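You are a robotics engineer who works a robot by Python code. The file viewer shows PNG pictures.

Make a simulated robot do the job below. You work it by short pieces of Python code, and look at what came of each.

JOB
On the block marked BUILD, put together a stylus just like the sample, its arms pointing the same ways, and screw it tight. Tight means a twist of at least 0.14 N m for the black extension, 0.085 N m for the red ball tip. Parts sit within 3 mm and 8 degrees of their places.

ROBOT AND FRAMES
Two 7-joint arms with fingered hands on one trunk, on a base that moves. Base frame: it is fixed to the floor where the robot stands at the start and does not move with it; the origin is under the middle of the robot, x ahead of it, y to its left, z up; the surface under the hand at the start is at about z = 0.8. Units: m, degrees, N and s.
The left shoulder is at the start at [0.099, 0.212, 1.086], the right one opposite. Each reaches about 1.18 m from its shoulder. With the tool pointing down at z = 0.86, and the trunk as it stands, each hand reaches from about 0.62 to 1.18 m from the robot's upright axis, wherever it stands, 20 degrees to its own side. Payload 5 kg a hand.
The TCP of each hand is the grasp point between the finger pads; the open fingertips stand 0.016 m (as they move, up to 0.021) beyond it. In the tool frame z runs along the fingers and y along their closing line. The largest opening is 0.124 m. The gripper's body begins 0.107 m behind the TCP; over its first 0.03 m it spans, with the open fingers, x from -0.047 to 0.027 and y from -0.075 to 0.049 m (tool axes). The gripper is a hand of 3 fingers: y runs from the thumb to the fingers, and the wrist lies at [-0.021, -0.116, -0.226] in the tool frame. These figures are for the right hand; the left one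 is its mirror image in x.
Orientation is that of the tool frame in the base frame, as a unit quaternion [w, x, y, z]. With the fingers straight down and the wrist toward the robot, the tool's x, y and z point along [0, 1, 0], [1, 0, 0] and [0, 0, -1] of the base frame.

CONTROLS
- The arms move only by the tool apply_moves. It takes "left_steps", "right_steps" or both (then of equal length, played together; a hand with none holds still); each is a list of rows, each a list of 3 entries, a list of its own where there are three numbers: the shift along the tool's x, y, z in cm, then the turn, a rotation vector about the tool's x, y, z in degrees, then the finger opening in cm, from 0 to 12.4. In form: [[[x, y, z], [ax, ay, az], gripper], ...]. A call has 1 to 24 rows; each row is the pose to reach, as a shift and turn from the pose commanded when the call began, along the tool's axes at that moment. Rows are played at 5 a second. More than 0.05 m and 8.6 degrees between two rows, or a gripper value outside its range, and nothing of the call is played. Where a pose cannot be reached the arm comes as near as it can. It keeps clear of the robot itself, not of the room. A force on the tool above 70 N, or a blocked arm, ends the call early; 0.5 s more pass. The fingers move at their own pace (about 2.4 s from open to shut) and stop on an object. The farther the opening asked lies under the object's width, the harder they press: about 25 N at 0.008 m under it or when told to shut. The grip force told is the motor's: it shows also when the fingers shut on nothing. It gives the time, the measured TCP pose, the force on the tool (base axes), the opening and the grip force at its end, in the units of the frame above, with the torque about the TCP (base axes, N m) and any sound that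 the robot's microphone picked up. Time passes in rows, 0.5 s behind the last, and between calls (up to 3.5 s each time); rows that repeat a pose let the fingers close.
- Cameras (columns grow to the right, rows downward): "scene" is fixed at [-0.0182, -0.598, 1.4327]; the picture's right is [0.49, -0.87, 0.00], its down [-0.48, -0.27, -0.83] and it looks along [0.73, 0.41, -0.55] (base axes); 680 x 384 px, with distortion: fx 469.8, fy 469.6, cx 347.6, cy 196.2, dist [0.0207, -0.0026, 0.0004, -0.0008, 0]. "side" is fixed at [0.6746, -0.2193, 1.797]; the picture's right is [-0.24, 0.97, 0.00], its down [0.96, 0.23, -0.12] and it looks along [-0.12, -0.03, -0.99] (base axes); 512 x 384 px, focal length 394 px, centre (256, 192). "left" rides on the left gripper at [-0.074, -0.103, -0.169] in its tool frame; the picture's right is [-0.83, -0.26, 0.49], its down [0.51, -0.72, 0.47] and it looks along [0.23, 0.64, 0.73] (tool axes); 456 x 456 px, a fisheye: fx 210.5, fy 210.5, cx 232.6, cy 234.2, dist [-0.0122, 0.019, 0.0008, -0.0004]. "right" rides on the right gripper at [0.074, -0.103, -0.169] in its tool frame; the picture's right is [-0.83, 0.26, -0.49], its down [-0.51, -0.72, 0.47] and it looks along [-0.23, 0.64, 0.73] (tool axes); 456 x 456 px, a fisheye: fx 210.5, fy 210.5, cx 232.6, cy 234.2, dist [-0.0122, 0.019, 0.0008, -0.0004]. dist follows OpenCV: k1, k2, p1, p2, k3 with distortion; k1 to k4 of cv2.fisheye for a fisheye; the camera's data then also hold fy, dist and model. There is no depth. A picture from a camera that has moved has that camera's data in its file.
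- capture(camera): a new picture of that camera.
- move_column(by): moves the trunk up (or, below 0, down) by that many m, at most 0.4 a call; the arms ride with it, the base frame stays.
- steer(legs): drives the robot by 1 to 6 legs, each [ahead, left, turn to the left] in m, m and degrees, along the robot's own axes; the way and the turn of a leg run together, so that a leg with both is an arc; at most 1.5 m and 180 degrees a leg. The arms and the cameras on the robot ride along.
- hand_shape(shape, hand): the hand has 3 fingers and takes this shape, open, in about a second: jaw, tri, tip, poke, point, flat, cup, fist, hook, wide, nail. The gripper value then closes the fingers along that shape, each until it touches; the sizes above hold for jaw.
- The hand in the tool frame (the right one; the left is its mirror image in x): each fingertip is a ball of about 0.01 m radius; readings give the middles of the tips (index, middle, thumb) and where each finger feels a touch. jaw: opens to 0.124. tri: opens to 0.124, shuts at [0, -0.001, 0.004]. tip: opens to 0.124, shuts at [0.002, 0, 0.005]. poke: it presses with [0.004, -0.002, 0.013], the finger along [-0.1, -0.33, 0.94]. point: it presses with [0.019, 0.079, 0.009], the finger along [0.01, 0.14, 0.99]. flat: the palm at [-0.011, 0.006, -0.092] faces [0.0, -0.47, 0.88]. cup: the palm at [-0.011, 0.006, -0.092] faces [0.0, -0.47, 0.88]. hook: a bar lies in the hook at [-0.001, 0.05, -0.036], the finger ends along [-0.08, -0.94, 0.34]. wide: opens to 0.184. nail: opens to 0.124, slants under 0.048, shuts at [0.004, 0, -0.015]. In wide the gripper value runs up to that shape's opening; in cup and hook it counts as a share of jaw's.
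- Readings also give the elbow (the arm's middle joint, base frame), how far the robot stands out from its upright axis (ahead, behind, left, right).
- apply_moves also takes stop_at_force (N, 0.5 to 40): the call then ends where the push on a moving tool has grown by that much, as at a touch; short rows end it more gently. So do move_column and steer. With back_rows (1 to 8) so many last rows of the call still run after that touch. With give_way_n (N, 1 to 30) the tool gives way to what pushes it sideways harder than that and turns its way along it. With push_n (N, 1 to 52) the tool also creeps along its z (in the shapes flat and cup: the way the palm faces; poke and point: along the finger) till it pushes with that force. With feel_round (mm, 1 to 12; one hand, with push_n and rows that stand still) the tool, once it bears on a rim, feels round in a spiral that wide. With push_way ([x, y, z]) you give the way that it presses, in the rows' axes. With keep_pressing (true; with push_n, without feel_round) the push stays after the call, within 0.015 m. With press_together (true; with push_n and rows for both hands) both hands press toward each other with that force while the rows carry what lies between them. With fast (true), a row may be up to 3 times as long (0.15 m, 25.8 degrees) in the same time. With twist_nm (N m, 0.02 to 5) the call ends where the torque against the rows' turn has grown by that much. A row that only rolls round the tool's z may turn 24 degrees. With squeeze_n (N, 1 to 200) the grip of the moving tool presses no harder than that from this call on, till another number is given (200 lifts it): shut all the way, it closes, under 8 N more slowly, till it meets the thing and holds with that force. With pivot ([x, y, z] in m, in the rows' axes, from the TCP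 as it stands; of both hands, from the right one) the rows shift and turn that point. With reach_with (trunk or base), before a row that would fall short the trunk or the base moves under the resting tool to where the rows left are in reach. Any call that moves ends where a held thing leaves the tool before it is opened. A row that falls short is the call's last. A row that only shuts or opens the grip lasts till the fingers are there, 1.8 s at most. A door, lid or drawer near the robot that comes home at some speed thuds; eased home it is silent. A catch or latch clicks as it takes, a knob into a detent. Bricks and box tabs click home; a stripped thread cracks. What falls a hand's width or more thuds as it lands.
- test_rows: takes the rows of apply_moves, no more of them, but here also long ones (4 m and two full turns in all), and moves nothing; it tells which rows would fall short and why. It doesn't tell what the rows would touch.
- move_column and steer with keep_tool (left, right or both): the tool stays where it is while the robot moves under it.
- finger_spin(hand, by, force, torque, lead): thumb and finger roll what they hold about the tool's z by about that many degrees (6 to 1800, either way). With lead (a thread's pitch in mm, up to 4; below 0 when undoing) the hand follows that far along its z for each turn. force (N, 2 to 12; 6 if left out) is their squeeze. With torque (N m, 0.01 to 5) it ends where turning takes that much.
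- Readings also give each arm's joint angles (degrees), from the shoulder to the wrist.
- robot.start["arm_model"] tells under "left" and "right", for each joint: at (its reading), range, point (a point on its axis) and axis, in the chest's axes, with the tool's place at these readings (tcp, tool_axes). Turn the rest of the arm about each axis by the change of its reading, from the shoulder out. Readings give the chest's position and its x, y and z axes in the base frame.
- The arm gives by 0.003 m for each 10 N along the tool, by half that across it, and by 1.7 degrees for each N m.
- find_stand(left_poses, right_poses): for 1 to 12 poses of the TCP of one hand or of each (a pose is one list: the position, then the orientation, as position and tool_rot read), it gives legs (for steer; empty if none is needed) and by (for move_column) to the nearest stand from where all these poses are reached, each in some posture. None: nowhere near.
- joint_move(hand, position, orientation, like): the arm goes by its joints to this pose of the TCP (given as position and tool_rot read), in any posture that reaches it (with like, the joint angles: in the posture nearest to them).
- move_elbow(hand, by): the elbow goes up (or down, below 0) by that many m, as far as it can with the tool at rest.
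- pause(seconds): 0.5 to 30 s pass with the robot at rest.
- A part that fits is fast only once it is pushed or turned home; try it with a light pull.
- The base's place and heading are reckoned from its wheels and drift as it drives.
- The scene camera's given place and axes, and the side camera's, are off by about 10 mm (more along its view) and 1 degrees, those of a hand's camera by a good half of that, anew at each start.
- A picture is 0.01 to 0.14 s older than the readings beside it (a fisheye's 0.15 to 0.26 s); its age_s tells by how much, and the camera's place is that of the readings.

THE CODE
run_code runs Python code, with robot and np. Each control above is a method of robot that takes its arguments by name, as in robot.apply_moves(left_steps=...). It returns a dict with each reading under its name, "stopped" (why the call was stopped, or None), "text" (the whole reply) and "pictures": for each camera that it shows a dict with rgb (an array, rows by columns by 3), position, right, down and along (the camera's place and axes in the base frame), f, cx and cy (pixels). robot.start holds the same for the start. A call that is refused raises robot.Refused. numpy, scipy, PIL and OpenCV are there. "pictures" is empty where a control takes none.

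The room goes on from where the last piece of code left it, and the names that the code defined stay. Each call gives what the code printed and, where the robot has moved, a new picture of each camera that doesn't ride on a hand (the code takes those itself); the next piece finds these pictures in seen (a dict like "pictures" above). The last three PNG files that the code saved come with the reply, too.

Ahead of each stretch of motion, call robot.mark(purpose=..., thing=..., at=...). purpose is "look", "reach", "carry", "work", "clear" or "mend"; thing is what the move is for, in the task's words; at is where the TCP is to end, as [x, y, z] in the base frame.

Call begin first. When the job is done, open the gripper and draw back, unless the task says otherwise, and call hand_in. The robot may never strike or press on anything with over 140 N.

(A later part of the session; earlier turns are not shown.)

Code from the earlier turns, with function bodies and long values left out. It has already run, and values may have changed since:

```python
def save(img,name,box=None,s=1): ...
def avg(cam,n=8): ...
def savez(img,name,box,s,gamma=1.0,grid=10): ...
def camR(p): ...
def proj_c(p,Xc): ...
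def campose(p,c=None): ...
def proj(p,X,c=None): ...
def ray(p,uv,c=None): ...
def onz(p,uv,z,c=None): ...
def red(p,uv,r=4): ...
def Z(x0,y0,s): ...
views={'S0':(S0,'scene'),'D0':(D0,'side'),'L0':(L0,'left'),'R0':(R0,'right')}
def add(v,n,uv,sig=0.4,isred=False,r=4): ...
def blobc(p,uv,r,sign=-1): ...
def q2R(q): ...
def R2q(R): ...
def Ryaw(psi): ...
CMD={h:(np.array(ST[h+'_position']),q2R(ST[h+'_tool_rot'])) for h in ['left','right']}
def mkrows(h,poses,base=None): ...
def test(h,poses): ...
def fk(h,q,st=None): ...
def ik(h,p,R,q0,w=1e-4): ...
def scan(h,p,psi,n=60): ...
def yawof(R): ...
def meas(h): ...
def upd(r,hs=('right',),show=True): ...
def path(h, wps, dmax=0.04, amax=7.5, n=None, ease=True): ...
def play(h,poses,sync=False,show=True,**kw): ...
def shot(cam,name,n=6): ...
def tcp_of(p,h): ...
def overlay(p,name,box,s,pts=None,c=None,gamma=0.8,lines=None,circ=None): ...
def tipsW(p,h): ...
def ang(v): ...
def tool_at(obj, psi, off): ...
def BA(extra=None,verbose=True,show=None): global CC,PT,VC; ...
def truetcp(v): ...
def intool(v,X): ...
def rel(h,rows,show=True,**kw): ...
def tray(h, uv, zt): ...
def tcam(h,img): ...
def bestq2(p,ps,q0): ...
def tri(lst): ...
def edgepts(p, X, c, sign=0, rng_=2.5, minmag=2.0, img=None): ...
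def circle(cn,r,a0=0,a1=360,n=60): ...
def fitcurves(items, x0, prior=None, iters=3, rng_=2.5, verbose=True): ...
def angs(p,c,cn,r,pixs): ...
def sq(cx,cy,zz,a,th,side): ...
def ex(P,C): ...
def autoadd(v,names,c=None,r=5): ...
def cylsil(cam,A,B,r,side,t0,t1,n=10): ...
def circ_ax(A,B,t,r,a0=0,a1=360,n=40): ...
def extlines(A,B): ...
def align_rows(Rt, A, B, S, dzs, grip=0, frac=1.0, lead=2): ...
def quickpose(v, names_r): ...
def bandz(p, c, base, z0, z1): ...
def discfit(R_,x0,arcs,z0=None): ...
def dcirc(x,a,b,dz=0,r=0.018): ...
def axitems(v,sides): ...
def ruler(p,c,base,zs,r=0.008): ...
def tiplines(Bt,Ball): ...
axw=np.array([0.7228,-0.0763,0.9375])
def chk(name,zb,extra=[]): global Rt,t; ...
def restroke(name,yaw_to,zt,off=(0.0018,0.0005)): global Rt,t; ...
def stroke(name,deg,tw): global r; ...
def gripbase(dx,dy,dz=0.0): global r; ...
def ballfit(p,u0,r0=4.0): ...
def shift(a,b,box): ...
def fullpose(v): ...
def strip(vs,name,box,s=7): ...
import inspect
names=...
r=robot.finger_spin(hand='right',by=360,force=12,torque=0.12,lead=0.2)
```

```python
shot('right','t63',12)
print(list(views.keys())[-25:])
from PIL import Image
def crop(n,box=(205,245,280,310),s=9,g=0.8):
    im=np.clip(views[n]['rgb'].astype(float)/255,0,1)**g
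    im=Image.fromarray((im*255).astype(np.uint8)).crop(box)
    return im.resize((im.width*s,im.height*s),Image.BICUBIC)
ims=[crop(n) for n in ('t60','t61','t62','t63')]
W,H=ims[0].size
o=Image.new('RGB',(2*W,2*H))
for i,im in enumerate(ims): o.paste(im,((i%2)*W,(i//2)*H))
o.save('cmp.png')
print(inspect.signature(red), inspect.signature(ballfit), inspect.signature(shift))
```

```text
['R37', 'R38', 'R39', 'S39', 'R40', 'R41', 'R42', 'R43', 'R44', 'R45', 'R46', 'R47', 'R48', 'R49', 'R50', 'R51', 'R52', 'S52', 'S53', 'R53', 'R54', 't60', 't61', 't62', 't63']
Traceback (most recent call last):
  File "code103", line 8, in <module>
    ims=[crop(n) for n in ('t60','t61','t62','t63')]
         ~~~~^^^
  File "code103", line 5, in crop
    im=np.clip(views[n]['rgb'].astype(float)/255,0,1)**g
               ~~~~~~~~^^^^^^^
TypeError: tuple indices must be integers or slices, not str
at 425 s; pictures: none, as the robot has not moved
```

```python
print([type(x) for x in views['t63']], [ (list(x.keys()) if isinstance(x,dict) else np.shape(x)) for x in views['t63']])
def crop(n,box=(205,245,280,310),s=9,g=0.8):
    im=np.clip(views[n][0]['rgb'].astype(float)/255,0,1)**g
    im=Image.fromarray((im*255).astype(np.uint8)).crop(box)
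    return im.resize((im.width*s,im.height*s),Image.BICUBIC)
ims=[crop(n) for n in ('t60','t61','t62','t63')]
W,H=ims[0].size
o=Image.new('RGB',(2*W,2*H))
for i,im in enumerate(ims): o.paste(im,((i%2)*W,(i//2)*H))
o.save('cmp.png')
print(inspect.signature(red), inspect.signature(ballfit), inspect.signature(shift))
```

```text
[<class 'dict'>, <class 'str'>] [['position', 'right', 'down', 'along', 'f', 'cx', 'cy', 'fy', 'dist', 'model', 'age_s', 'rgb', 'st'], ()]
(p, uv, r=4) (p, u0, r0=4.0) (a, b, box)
at 425 s; pictures: cmp.png
```

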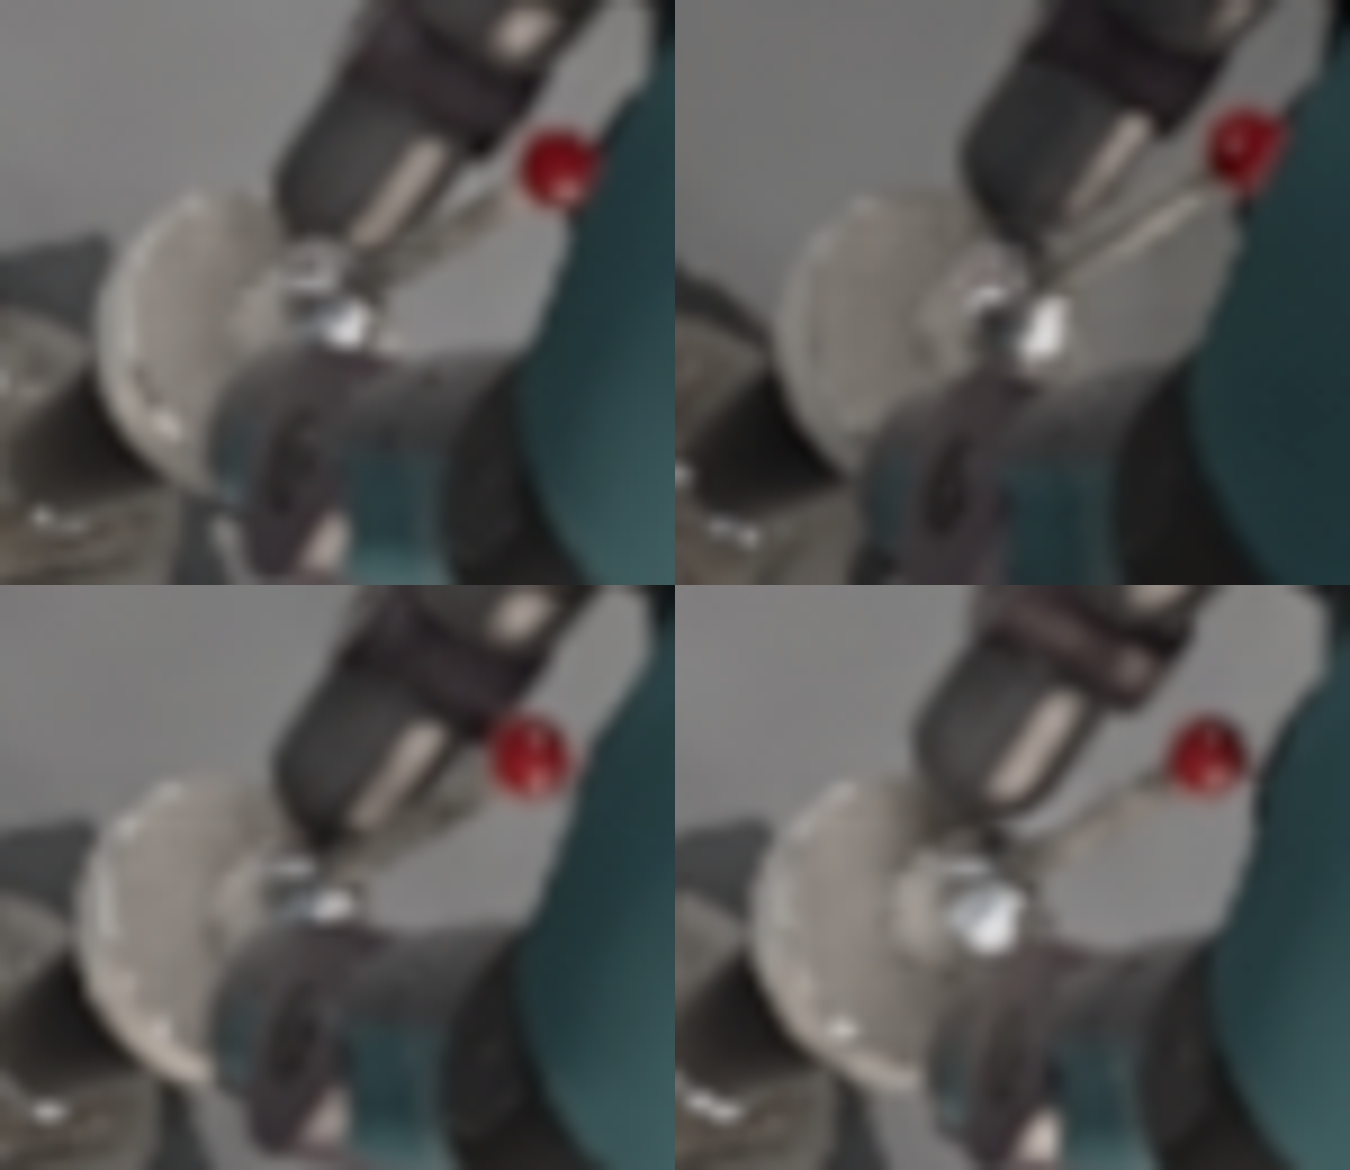

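```python
import cv2
from scipy.optimize import least_squares
from scipy import ndimage as ndi
A=views['t62'][0]['rgb'].astype(float); B=views['t63'][0]['rgb'].astype(float)
def reg(A,B,box,ch=None):
    x0,y0,x1,y1=box
    yy,xx=np.mgrid[y0:y1,x0:x1].astype(float)
    def feat(I):
        if ch=='red': return I[...,0]-0.5*(I[...,1]+I[...,2])
        return I.mean(2)
    a=feat(A); b=feat(B)
    def f(p):
        return (ndi.map_coordinates(b,[yy+p[1],xx+p[0]],order=3)*p[2]+p[3]-a[y0:y1,x0:x1]).ravel()
    s=least_squares(f,[0,0,1,0],loss='soft_l1',f_scale=4)
    return np.round(s.x[:2],2), round(float(np.std(s.fun)),1)
print('ball',reg(A,B,(256,256,272,272),'red'))
print('disc left edge',reg(A,B,(210,268,226,296)))
for nm in ('b2_s','b2_m','b2_l'):
    u=proj(views['t62'][0],PT[nm],CC['right']) if False else None
savez(views['t63'][0]['rgb'],'a.png',(150,200,310,360),6,0.8)
savez(views['t62'][0]['rgb'],'b.png',(150,200,310,360),6,0.8)
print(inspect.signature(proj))
```

```text
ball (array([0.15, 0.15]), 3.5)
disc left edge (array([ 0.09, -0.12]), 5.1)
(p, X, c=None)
at 425 s; pictures: a.png, b.png
```

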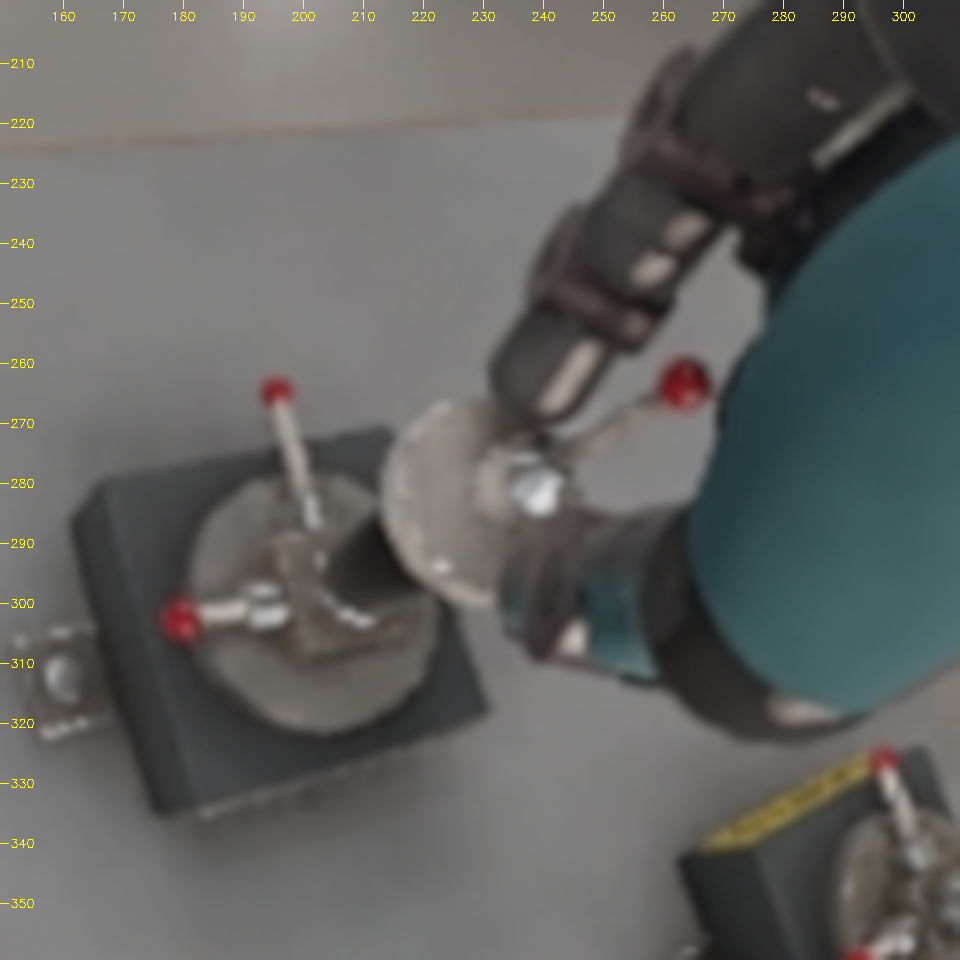

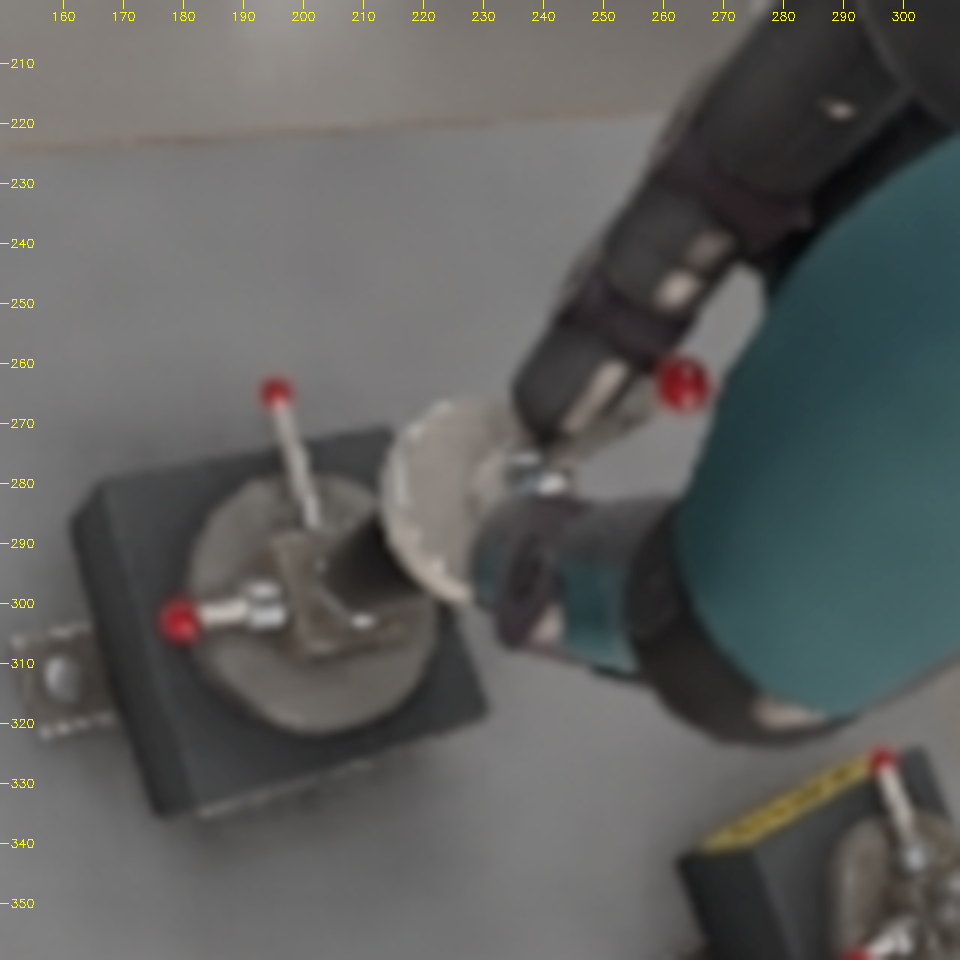

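```python
names=['R%d'%i for i in range(37,55) if 'R%d'%i in views]+['t60','t61','t62','t63']
tiles=[]
for n in names:
    p=views[n][0]; st=p['st']
    pos=np.array(st['right_position']) if isinstance(st,dict) and 'right_position' in st else None
    print(n, st.get('clock') if isinstance(st,dict) else type(st), pos, st.get('right_gripper_width'), st.get('right_finger_force'), st.get('right_moment'), st.get('right_ft_force'), st.get('right_fingertips')[0::2], st.get('right_touch'))
    tiles.append(crop(n,(205,245,285,315),4))
W,H=tiles[0].size
o=Image.new('RGB',(5*W,5*H))
from PIL import ImageDraw
d=ImageDraw.Draw(o)
for i,im in enumerate(tiles):
    o.paste(im,((i%5)*W,(i//5)*H)); d.text(((i%5)*W+3,(i//5)*H+3),names[i],fill=(255,255,0))
o.save('cmp.png')
```

```text
R37 210.7 [ 0.7235 -0.0784  0.9538] 0.01 3.4 [0.0, 0.01, 0.01] [-1.1, 0.9, 0.1] [[0.0035, 0.0151, 0.0051], [0.0, -0.0141, 0.0039]] [[0.0014, 0.0074, 0.0053], None, [0.0, -0.0057, 0.0051]]
R38 214.0 [ 0.7211 -0.0776  0.9512] 0.0096 4.0 [0.01, 0.01, 0.02] [0.2, -0.4, 2.1] [[0.0035, 0.0151, 0.0051], [0.0001, -0.0153, 0.0034]] [[-0.0002, 0.0081, 0.0058], None, [0.0001, -0.0063, 0.001]]
R39 215.1 [ 0.7213 -0.0776  0.9515] 0.0096 3.5 [0.01, 0.01, 0.0] [0.0, 0.3, -0.2] [[0.0035, 0.0151, 0.0051], [0.0002, -0.0152, 0.0043]] [[-0.0002, 0.0076, 0.0052], None, [-0.0001, -0.0061, 0.0033]]
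R40 217.1 [ 0.7235 -0.0775  0.9494] 0.0173 0.0 [0.0, 0.0, -0.01] [-0.2, 0.0, 0.8] [[0.0022, 0.0184, 0.0046], [0.0002, -0.0185, 0.0038]] [[-0.0002, 0.0076, 0.0052], None, [-0.0001, -0.0061, 0.0033]]
R41 259.3 [ 0.7219 -0.0783  0.9483] 0.0148 0.1 [0.03, -0.01, 0.03] [-0.1, -0.8, 0.9] [[0.0096, 0.017, 0.0044], [-0.0061, -0.0172, 0.0029]] [[-0.0002, 0.0076, 0.0052], None, [-0.0001, -0.0061, 0.0033]]
R42 283.1 [ 0.7231 -0.0771  0.9476] 0.0162 0.1 [-0.02, -0.02, -0.02] [-0.5, 0.1, 0.6] [[0.0013, 0.018, 0.005], [-0.0004, -0.0187, 0.0042]] [[-0.0002, 0.0076, 0.0052], None, [-0.0001, -0.0061, 0.0033]]
R43 285.7 [ 0.7247 -0.0773  0.9475] 0.0224 0.1 [0.05, 0.0, 0.0] [0.0, 0.2, -0.9] [[0.002, 0.0208, 0.0047], [-0.0003, -0.0222, 0.0045]] [[-0.0002, 0.0076, 0.0052], None, [-0.0001, -0.0061, 0.0033]]
R44 291.8 [ 0.7232 -0.0773  0.9494] 0.0074 8.2 [0.07, 0.0, -0.02] [-2.8, 2.0, -0.8] [[0.003, 0.0133, 0.0049], [0.0009, -0.0145, 0.0047]] [[0.0032, 0.0075, 0.0078], None, [0.0003, -0.0065, 0.0038]]
R45 297.7 [ 0.7215 -0.0765  0.9485] 0.0063 15.2 [0.07, 0.0, 0.04] [0.2, 4.9, -1.8] [[0.0031, 0.0119, 0.005], [0.0031, -0.0145, 0.0041]] [[0.001, 0.0075, 0.0056], None, [0.0003, -0.0061, 0.0027]]
R46 303.1 [ 0.7242 -0.0772  0.948 ] 0.0183 0.2 [-0.03, -0.02, 0.01] [0.7, 0.7, 0.0] [[0.0021, 0.0194, 0.0049], [-0.0002, -0.0205, 0.0041]] [[0.001, 0.0075, 0.0056], None, [0.0003, -0.0061, 0.0027]]
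R47 312.4 [ 0.7221 -0.0773  0.9485] 0.01 15.5 [0.02, 0.03, 0.03] [-2.4, 2.2, 0.4] [[0.0046, 0.0129, 0.0036], [0.0041, -0.0137, 0.004]] [[0.0024, 0.0072, 0.0047], None, [0.0017, -0.0067, 0.0032]]
R48 317.4 [ 0.7245 -0.0758  0.9494] 0.0195 0.1 [0.01, -0.01, -0.06] [-0.6, 0.4, 1.6] [[0.0021, 0.02, 0.0052], [-0.0005, -0.0198, 0.0042]] [[0.0024, 0.0072, 0.0047], None, [0.0017, -0.0067, 0.0032]]
R49 325.0 [ 0.7219 -0.0765  0.9477] 0.0102 15.9 [0.06, -0.01, 0.04] [-0.2, 10.0, 0.8] [[0.0047, 0.012, 0.0058], [0.0041, -0.0128, 0.0026]] [[0.0021, 0.0074, 0.0046], None, [0.0012, -0.0064, 0.0022]]
R50 330.2 [ 0.7234 -0.0757  0.9484] 0.0208 0.1 [-0.01, -0.02, -0.01] [-0.2, -0.2, 0.3] [[0.0018, 0.0195, 0.0051], [0.0006, -0.0207, 0.0044]] [[0.0021, 0.0074, 0.0046], None, [0.0012, -0.0064, 0.0022]]
R51 336.9 [ 0.7218 -0.0742  0.9477] 0.0108 16.0 [0.02, 0.04, 0.03] [-2.0, 13.2, 0.1] [[0.0023, 0.0108, 0.004], [0.0031, -0.0121, 0.0024]] [[-0.0009, 0.0057, 0.0027], None, [-0.0015, -0.0053, 0.0031]]
R52 342.3 [ 0.7242 -0.0762  0.9493] 0.019 0.0 [-0.02, 0.03, -0.01] [0.7, -0.3, 0.9] [[0.0024, 0.0205, 0.005], [-0.0002, -0.0213, 0.0048]] [[-0.0009, 0.0057, 0.0027], None, [-0.0015, -0.0053, 0.0031]]
R53 367.0 [ 0.7244 -0.0762  0.9491] 0.0139 0.1 [0.02, -0.04, -0.04] [-0.8, 0.0, -0.4] [[0.0083, 0.0165, 0.0047], [-0.0069, -0.0182, 0.0036]] [[-0.0009, 0.0057, 0.0027], None, [-0.0015, -0.0053, 0.0031]]
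R54 371.3 [ 0.7244 -0.078   0.9489] 0.0089 24.9 [0.02, 0.01, 0.03] [2.5, -1.3, -0.1] [[0.0044, 0.0118, 0.0046], [-0.002, -0.013, 0.0031]] [[0.0027, 0.0069, 0.0047], None, [-0.0002, -0.0071, 0.0032]]
t60 374.8 [ 0.7229 -0.0757  0.9476] 0.0194 0.1 [0.03, -0.01, 0.01] [0.0, -0.5, -0.3] [[0.0013, 0.0187, 0.0055], [-0.0006, -0.0206, 0.0043]] [[0.0027, 0.0069, 0.0047], None, [-0.0002, -0.0071, 0.0032]]
t61 398.6 [ 0.7242 -0.0778  0.9455] 0.0212 0.1 [-0.02, 0.03, 0.02] [-0.6, 0.4, 0.1] [[0.0018, 0.0208, 0.006], [0.0002, -0.0203, 0.0031]] [[0.0027, 0.0069, 0.0047], None, [-0.0002, -0.0071, 0.0032]]
t62 400.8 [ 0.725  -0.0762  0.9497] 0.0192 0.0 [0.01, 0.01, 0.01] [0.4, -0.2, -0.1] [[0.0018, 0.0208, 0.006], [0.0002, -0.0203, 0.0031]] [[0.0027, 0.0069, 0.0047], None, [-0.0002, -0.0071, 0.0032]]
t63 425.4 [ 0.725  -0.076   0.9494] 0.013 0.0 [0.01, 0.03, -0.03] [0.2, 0.8, -0.3] [[0.0103, 0.0147, 0.005], [-0.0073, -0.0153, 0.0035]] [[0.0027, 0.0069, 0.0047], None, [-0.0002, -0.0071, 0.0032]]
at 425 s; pictures: cmp.png
```

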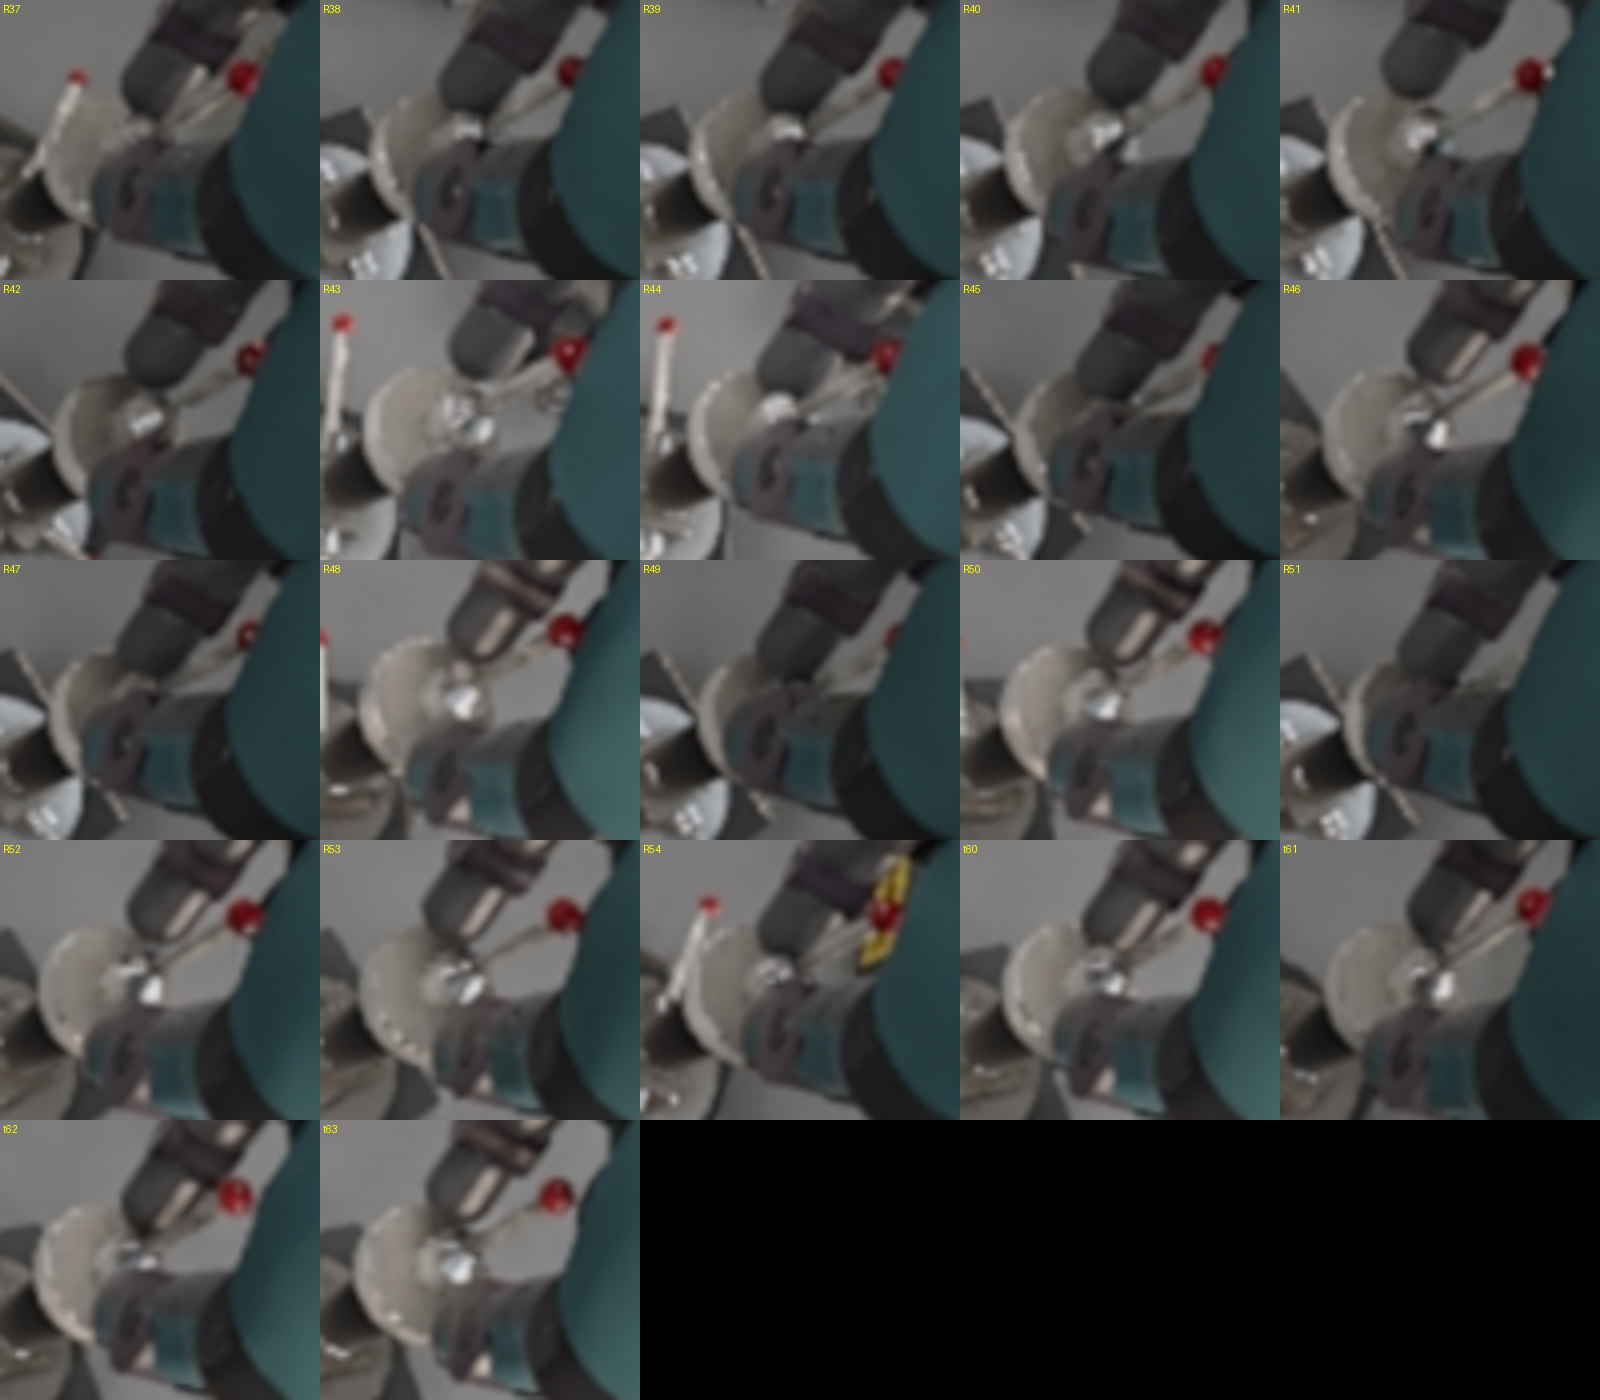

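```python
robot.mark(purpose='work',thing='red ball tip',at=[float(axw[0]),float(axw[1]),0.9485])
restroke('t64',135,0.9490)
```

```text
7
every row is in reach
right fingertips at the last pose, as now bent (base frame): [[0.707, -0.071, 0.945], [0.736, -0.069, 1.011], [0.74, -0.081, 0.947]]
t 427.3 stopped: None
right p [ 0.7233 -0.0749  0.9498] cmd [ 0.7244 -0.0754  0.949 ] yaw 135.18 z [-0.0012  0.0082 -1.    ] F [0.4, -0.1, -0.7] M [0.0, 0.0, 0.03] w 0.0193 grip 0.1
  tips [[0.0029, 0.0195, 0.0045], [-0.0133, -0.0042, -0.057], [-0.0005, -0.0216, 0.0034]] q [-36.3, 139.1, 72.9, 86.7, 141.0, -87.4, -94.2] elbow [0.4759, -0.4192, 1.1977]
{'left_mean force': [0.01, 0.16, 0.26], 'right_mean force': [0.65, -0.26, -0.23], "right joints allow a turn about the tool's z of": [210.0, -40.0]}
t64 dpose [-0.5199  0.8285 -0.3572] [-0.0313 -0.307  -0.2457] res [[0.38, 0.53], [-0.62, -0.46]]
[ 0.7245 -0.0737  0.9497] 135.2905890921619 [ 0.0025  0.0057 -1.    ] axis at pinch [ 0.0031 -0.0007  0.005 ]
at 427 s; pictures: scene, side, a.png
```

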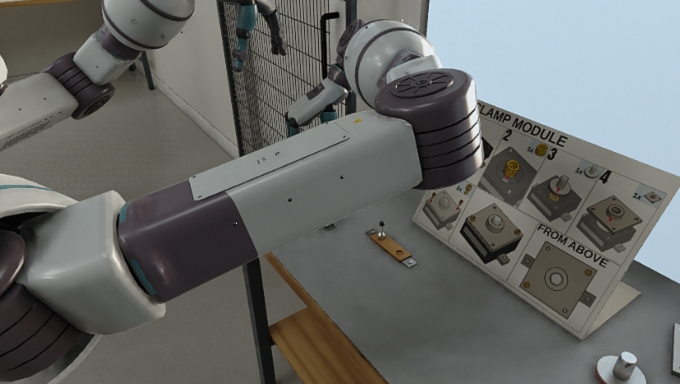

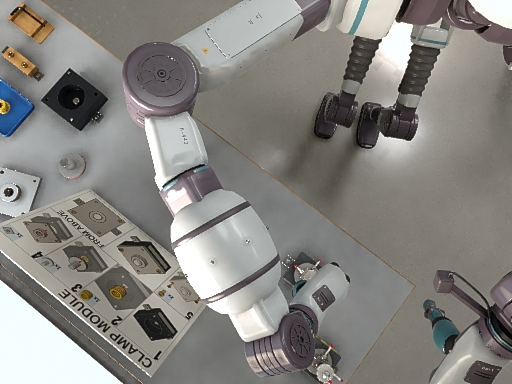

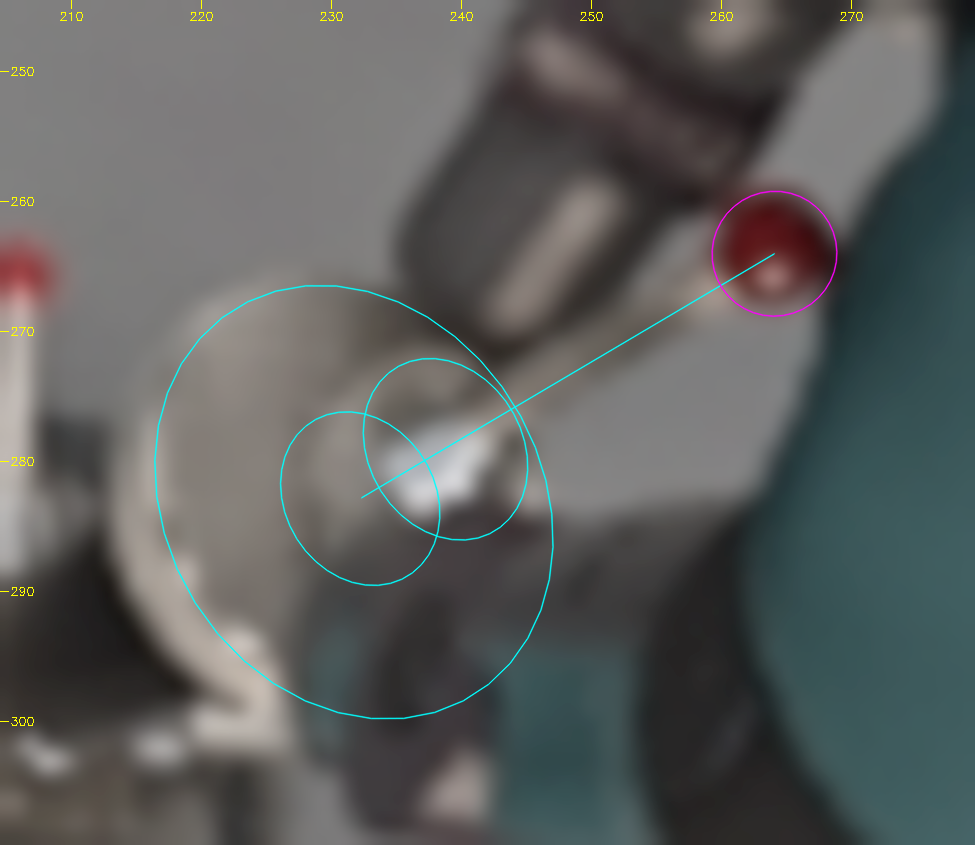

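```python
rows=[[[0.05,-0.05,0.15],[0,0,0],1.9]]+[[[0.05,-0.05,0.15],[0,0,0],0]]*3
r=rel('right',rows,squeeze_n=200)
print(r.get('right_touch'), r.get('right_mean force'), r.get('right_moment'))
```

```text
t 429.2 stopped: None
right p [ 0.7244 -0.0748  0.9485] cmd [ 0.7244 -0.0761  0.9475] yaw 134.92 z [ 0.0006  0.0089 -1.    ] F [1.9, 2.1, -1.0] M [0.07, 0.05, -0.04] w 0.009 grip 24.9
  tips [[0.0042, 0.0121, 0.0051], [-0.0129, -0.0052, -0.0686], [-0.001, -0.0156, 0.0034]] q [-36.4, 139.0, 72.9, 86.7, 141.1, -87.3, -94.2] elbow [0.4772, -0.4175, 1.1973]
{'left_mean force': [0.17, 0.08, -0.26], 'right_mean force': [1.48, 2.22, -0.11], 'right_touch': [[0.0058, 0.0062, 0.006], None, [0.0018, -0.0082, 0.0031]], "right joints allow a turn about the tool's z of": [210.0, -40.0]}
[[0.0058, 0.0062, 0.006], None, [0.0018, -0.0082, 0.0031]] [1.48, 2.22, -0.11] [0.07, 0.05, -0.04]
at 429 s; pictures: scene, side
```

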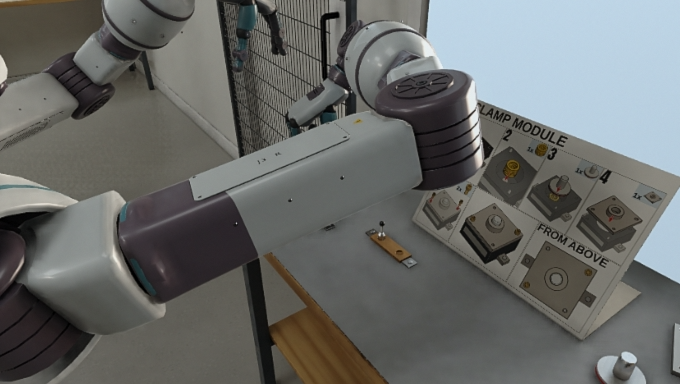

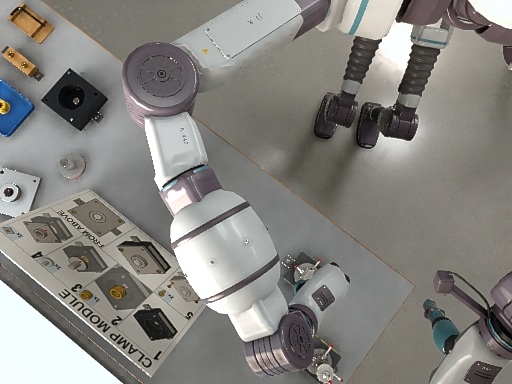

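```python
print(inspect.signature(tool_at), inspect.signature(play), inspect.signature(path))
poses=[]
for i,psi in enumerate(np.arange(129,50,-6.0)):
    z=0.9478+min(1,(i+1)/4)*0.0009
    p=tool_at(np.array([axw[0],axw[1],z]),psi,np.array([0.0015,0.0003,0.0]))
    poses.append((np.array([p[0],p[1],z]),float(psi),0.0))
print(np.round(poses[0][0],4),np.round(poses[-1][0],4),CMD['right'][0])
ps=path('right',poses)
print(len(ps), ps[0], ps[-1])
t=test('right',ps)
```

```text
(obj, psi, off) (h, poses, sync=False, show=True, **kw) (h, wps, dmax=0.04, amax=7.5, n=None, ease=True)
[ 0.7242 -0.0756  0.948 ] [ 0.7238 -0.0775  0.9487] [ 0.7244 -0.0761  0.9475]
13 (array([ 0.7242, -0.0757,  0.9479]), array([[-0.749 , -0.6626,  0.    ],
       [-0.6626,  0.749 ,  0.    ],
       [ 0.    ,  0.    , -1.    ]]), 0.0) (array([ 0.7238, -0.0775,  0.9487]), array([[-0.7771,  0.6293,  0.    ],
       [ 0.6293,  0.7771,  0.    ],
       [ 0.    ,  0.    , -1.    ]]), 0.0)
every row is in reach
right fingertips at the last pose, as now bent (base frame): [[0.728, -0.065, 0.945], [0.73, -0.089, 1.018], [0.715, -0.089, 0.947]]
at 429 s; pictures: scene, side
```

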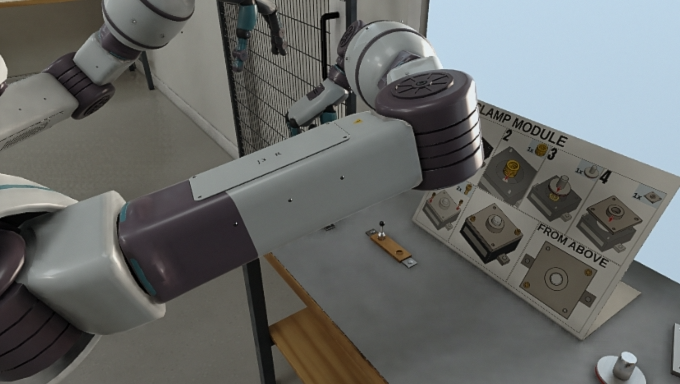

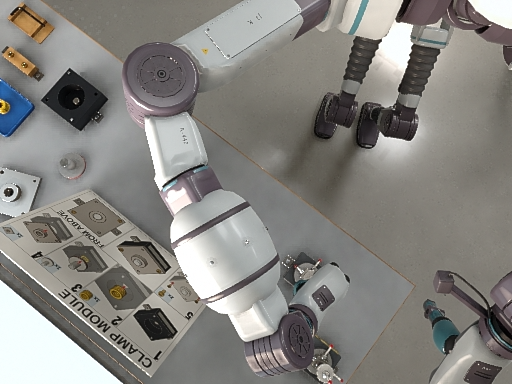

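```python
r=play('right',ps,twist_nm=0.13)
r65=r
print('\n'.join(l for l in r['text'].split('\n') if not l.startswith('left')))
if r['stopped']: CMD['right']=meas('right')
shot('right','t65',8)
savez(views['t65'][0]['rgb'],'a.png',(205,245,280,310),12,0.8)
```

```text
t 433.6 stopped: None
right p [ 0.7299 -0.0767  0.9544] cmd [ 0.7238 -0.0775  0.9487] yaw 51.10 z [ 0.0048  0.0195 -0.9998] F [15.2, 0.4, 4.9] M [0.38, -0.05, 0.02] w 0.0044 grip 24.7
  tips [[0.0037, 0.0071, 0.0042], [-0.0135, -0.0027, -0.0708], [-0.0048, 0.0024, -0.003]] q [-13.9, 128.5, 49.3, 112.5, 111.8, -36.9, -2.5] elbow [0.3655, -0.4888, 1.2813]
{'right_touch': [[0.0021, 0.0028, 0.0058], None, [0.0031, -0.0073, -0.0292]], "right joints allow a turn about the tool's z of": [130.0, -130.0]}
clock: 433.6
right_position: [0.7299, -0.0767, 0.9544]
right_tool_rot: [-0.001, 0.333, 0.943, 0.01]
right_ft_force: [15.2, 0.4, 4.9]
right_moment: [0.38, -0.05, 0.02]
right_gripper_width: 0.0044
right_finger_force: 24.7
right_shape: tip
right_fingertips: [[0.0037, 0.0071, 0.0042], [-0.0135, -0.0027, -0.0708], [-0.0048, 0.0024, -0.003]]
right_touch: [[0.0021, 0.0028, 0.0058], -, [0.0031, -0.0073, -0.0292]]
right_joint angles: [-13.9, 128.5, 49.3, 112.5, 111.8, -36.9, -2.5]
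right_elbow: [0.3655, -0.4888, 1.2813]
right joints allow a turn about the tool's z of: [130.0, -130.0]
trunk travel left (down, up): [-0.28, 0.283]
robot x, y, heading: [0.0104, 0.079, -0.1]
stands out: [0.871, 0.296, 0.448, 0.664]
chest position: [0.0927, 0.0796, 1.103]
chest axes: [[0.8092, -0.0007, -0.5875], [0.0008, 1.0, -0.0001], [0.5875, -0.0004, 0.8092]]
at 434 s; pictures: scene, side, a.png
```

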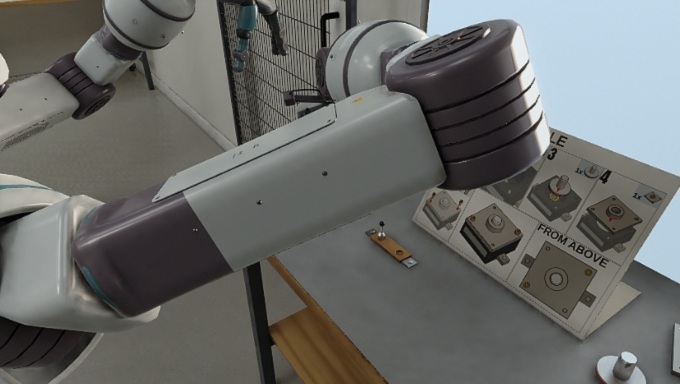

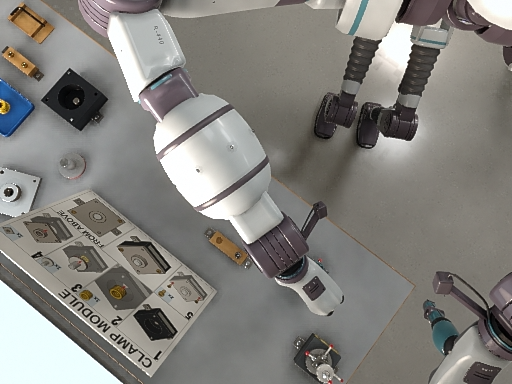

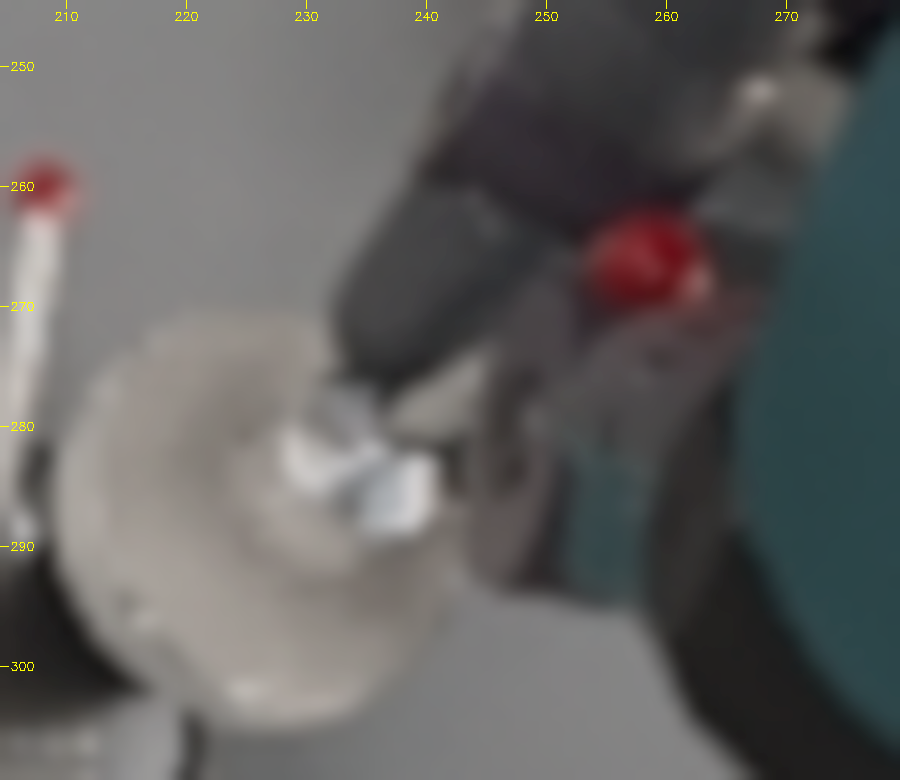

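```python
robot.mark(purpose='mend',thing='red ball tip',at=[0.729,-0.077,0.953])
p0,R0=CMD['right']
tgt=np.array([0.7292,-0.0772,0.9535])
d=R0.T@(tgt-p0)*100
rows=[[list(map(float,d*0.6)),[0,0,0],2.6]]+[[list(map(float,d)),[0,0,0],2.6]]*3
r=rel('right',rows)
shot('right','t66',10)
print(quickpose('t66',[('b2_s',6),('b2_m',6)]))
savez(views['t66'][0]['rgb'],'a.png',(150,200,310,360),6,0.8)
```

```text
t 434.9 stopped: None
right p [ 0.7285 -0.0764  0.954 ] cmd [ 0.7292 -0.0772  0.9535] yaw 50.99 z [ 0.002   0.0057 -1.    ] F [0.2, -0.7, 0.0] M [0.04, 0.0, -0.02] w 0.0265 grip 0.0
  tips [[0.0022, 0.0219, 0.0055], [-0.013, -0.0036, -0.0623], [0.002, -0.032, 0.004]] q [-13.7, 129.1, 49.4, 112.1, 112.0, -37.7, -2.5] elbow [0.3659, -0.4891, 1.2815]
{'left_mean force': [0.13, 0.15, -0.11], 'right_mean force': [1.3, -0.38, 0.0], "right joints allow a turn about the tool's z of": [130.0, -120.0]}
t66 dpose [ 0.1708  0.1336 -0.011 ] [ 0.0551 -0.0504 -0.3668] res [[0.53, -0.44], [-0.55, 0.4]]
(array([ 0.7289, -0.0769,  0.9556]), array([[-0.7823,  0.6228,  0.0059],
       [ 0.6228,  0.7823,  0.0012],
       [-0.0038,  0.0046, -1.    ]]))
at 435 s; pictures: scene, side, a.png
```

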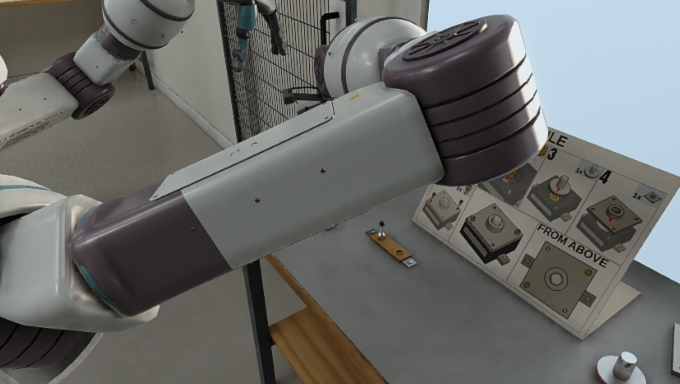

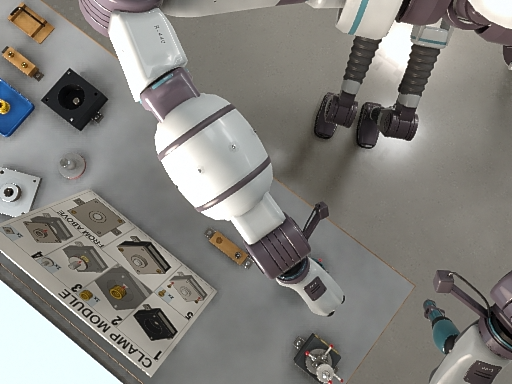

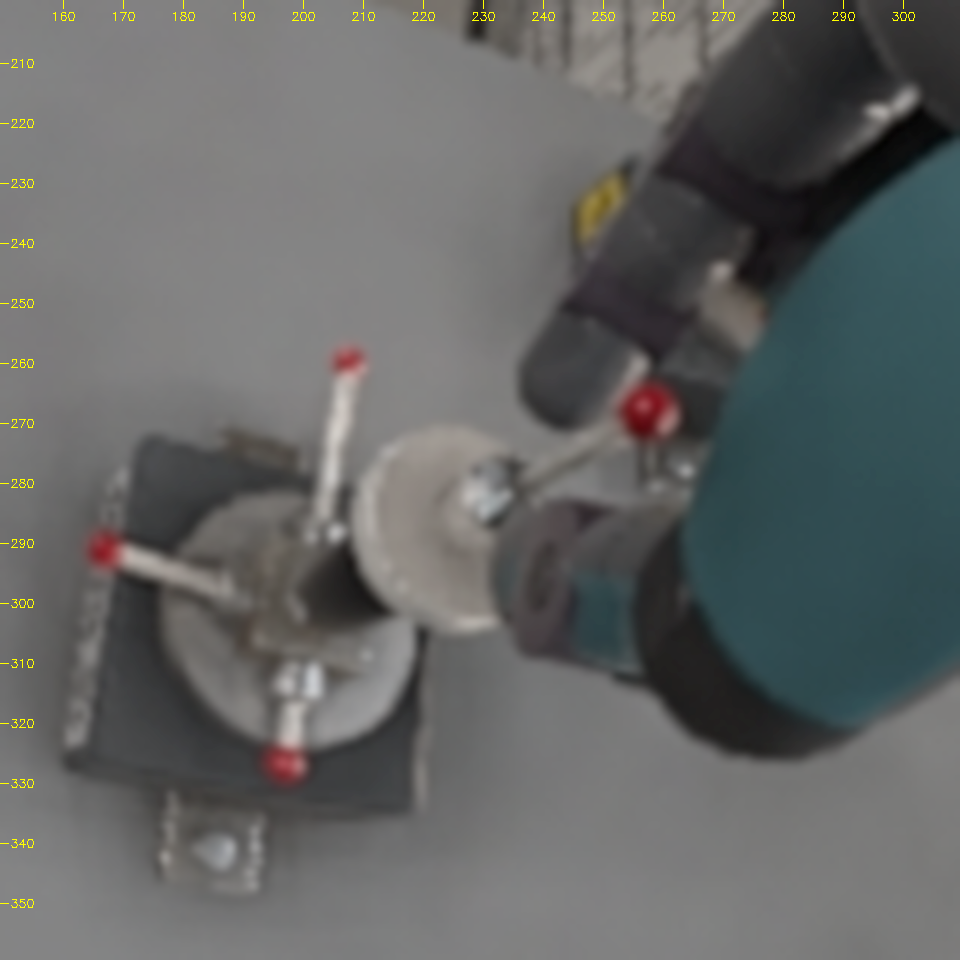

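```python
from scipy.spatial.transform import Rotation as Rot
def fproj(p,X,g=np.zeros(6),v=np.zeros(6)):
    X=np.atleast_2d(X)
    Rc=np.array([p['right'],p['down'],p['along']],float)
    # nearest rotation
    U,_,Vt=np.linalg.svd(Rc); Rc=U@Vt
    tcp=np.array(p['st']['right_position'])
    Xw=Rot.from_rotvec(-v[3:]).apply(X-tcp-v[:3])+tcp
    Xc=(Xw-np.array(p['position']))@Rc.T
    Xc=Rot.from_rotvec(g[3:]).apply(Xc+g[:3])
    r=np.hypot(Xc[:,0],Xc[:,1]); th=np.arctan2(r,Xc[:,2]); k=p['dist']
    td=th*(1+k[0]*th**2+k[1]*th**4+k[2]*th**6+k[3]*th**8)
    return np.c_[p['cx']+p['f']*td*Xc[:,0]/r, p['cy']+p['fy']*td*Xc[:,1]/r]
def redfit(img,u0,R0,mask_teal=True):
    # blurred disc fit on red chroma
    I=img.astype(float); C=I[...,0]-0.5*(I[...,1]+I[...,2])
    w=int(R0+4); x0,y0=int(round(u0[0])),int(round(u0[1]))
    sub=C[y0-w:y0+w+1,x0-w:x0+w+1]
    if sub.shape!=(2*w+1,2*w+1) or sub.max()<30: return None
    m=np.clip(sub-0.35*sub.max(),0,None); m=np.minimum(m,0.3*sub.max())
    yy,xx=np.mgrid[y0-w:y0+w+1,x0-w:x0+w+1]
    return np.array([(m*xx).sum()/m.sum(),(m*yy).sum()/m.sum()]), float((m>0).sum())
use=['R40','R41','R42','R43','R46','R48','R50','R52','R53','t60','t61','t62','t63','t64','t66']
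print({k:np.round(PT[k],4) for k in ('b2_s','b2_m','b2_l')}, axw, CC['right'])
for n in use:
    p=views[n][0]
    print(n, round(yawof(Rot.from_quat(np.roll(p['st']['right_tool_rot'],-1)).as_matrix()),1), np.round(proj(p,np.array([axw[0],axw[1],0.984]),CC['right']),1), np.round(fproj(p,[axw[0],axw[1],0.984]),1))
print([k for k in views if k.startswith('S')])
```

```text
{'b2_s': array([ 0.7076, -0.1084,  0.8567]), 'b2_m': array([ 0.6796, -0.0565,  0.8573]), 'b2_l': array([ 0.749 , -0.019 ,  0.8575])} [ 0.7228 -0.0763  0.9375] [-0.0053  0.0006  0.0086 -0.0022 -0.0065 -0.0045]
R40 18.0 [[266.1 264.8]] [[257.5 264.5]]
R41 18.0 [[264.4 263.8]] [[255.7 263.5]]
R42 -5.1 [[266.4 264.7]] [[257.7 264.4]]
R43 50.1 [[268.3 263.3]] [[259.5 263.1]]
R46 94.9 [[265.4 264.4]] [[256.7 264.1]]
R48 129.8 [[265.7 263.3]] [[257. 263.]]
R50 124.7 [[266.4 264.2]] [[257.7 263.9]]
R52 100.0 [[267.  265.2]] [[258.3 264.8]]
R53 100.0 [[266.9 264.9]] [[258.2 264.6]]
t60 115.1 [[266.8 262.6]] [[258.  262.3]]
t61 78.5 [[268. 260.]] [[259.2 259.8]]
t62 115.1 [[263.9 264.1]] [[255.3 263.8]]
t63 115.1 [[264.2 264.1]] [[255.6 263.8]]
t64 135.2 [[262.5 265. ]] [[253.9 264.7]]
t66 51.0 [[257.5 267.7]] [[249.3 267.3]]
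['S0', 'S9', 'S17', 'S21', 'S27', 'S31', 'S36', 'S39', 'S52', 'S53']
at 435 s; pictures: none, as the robot has not moved
```

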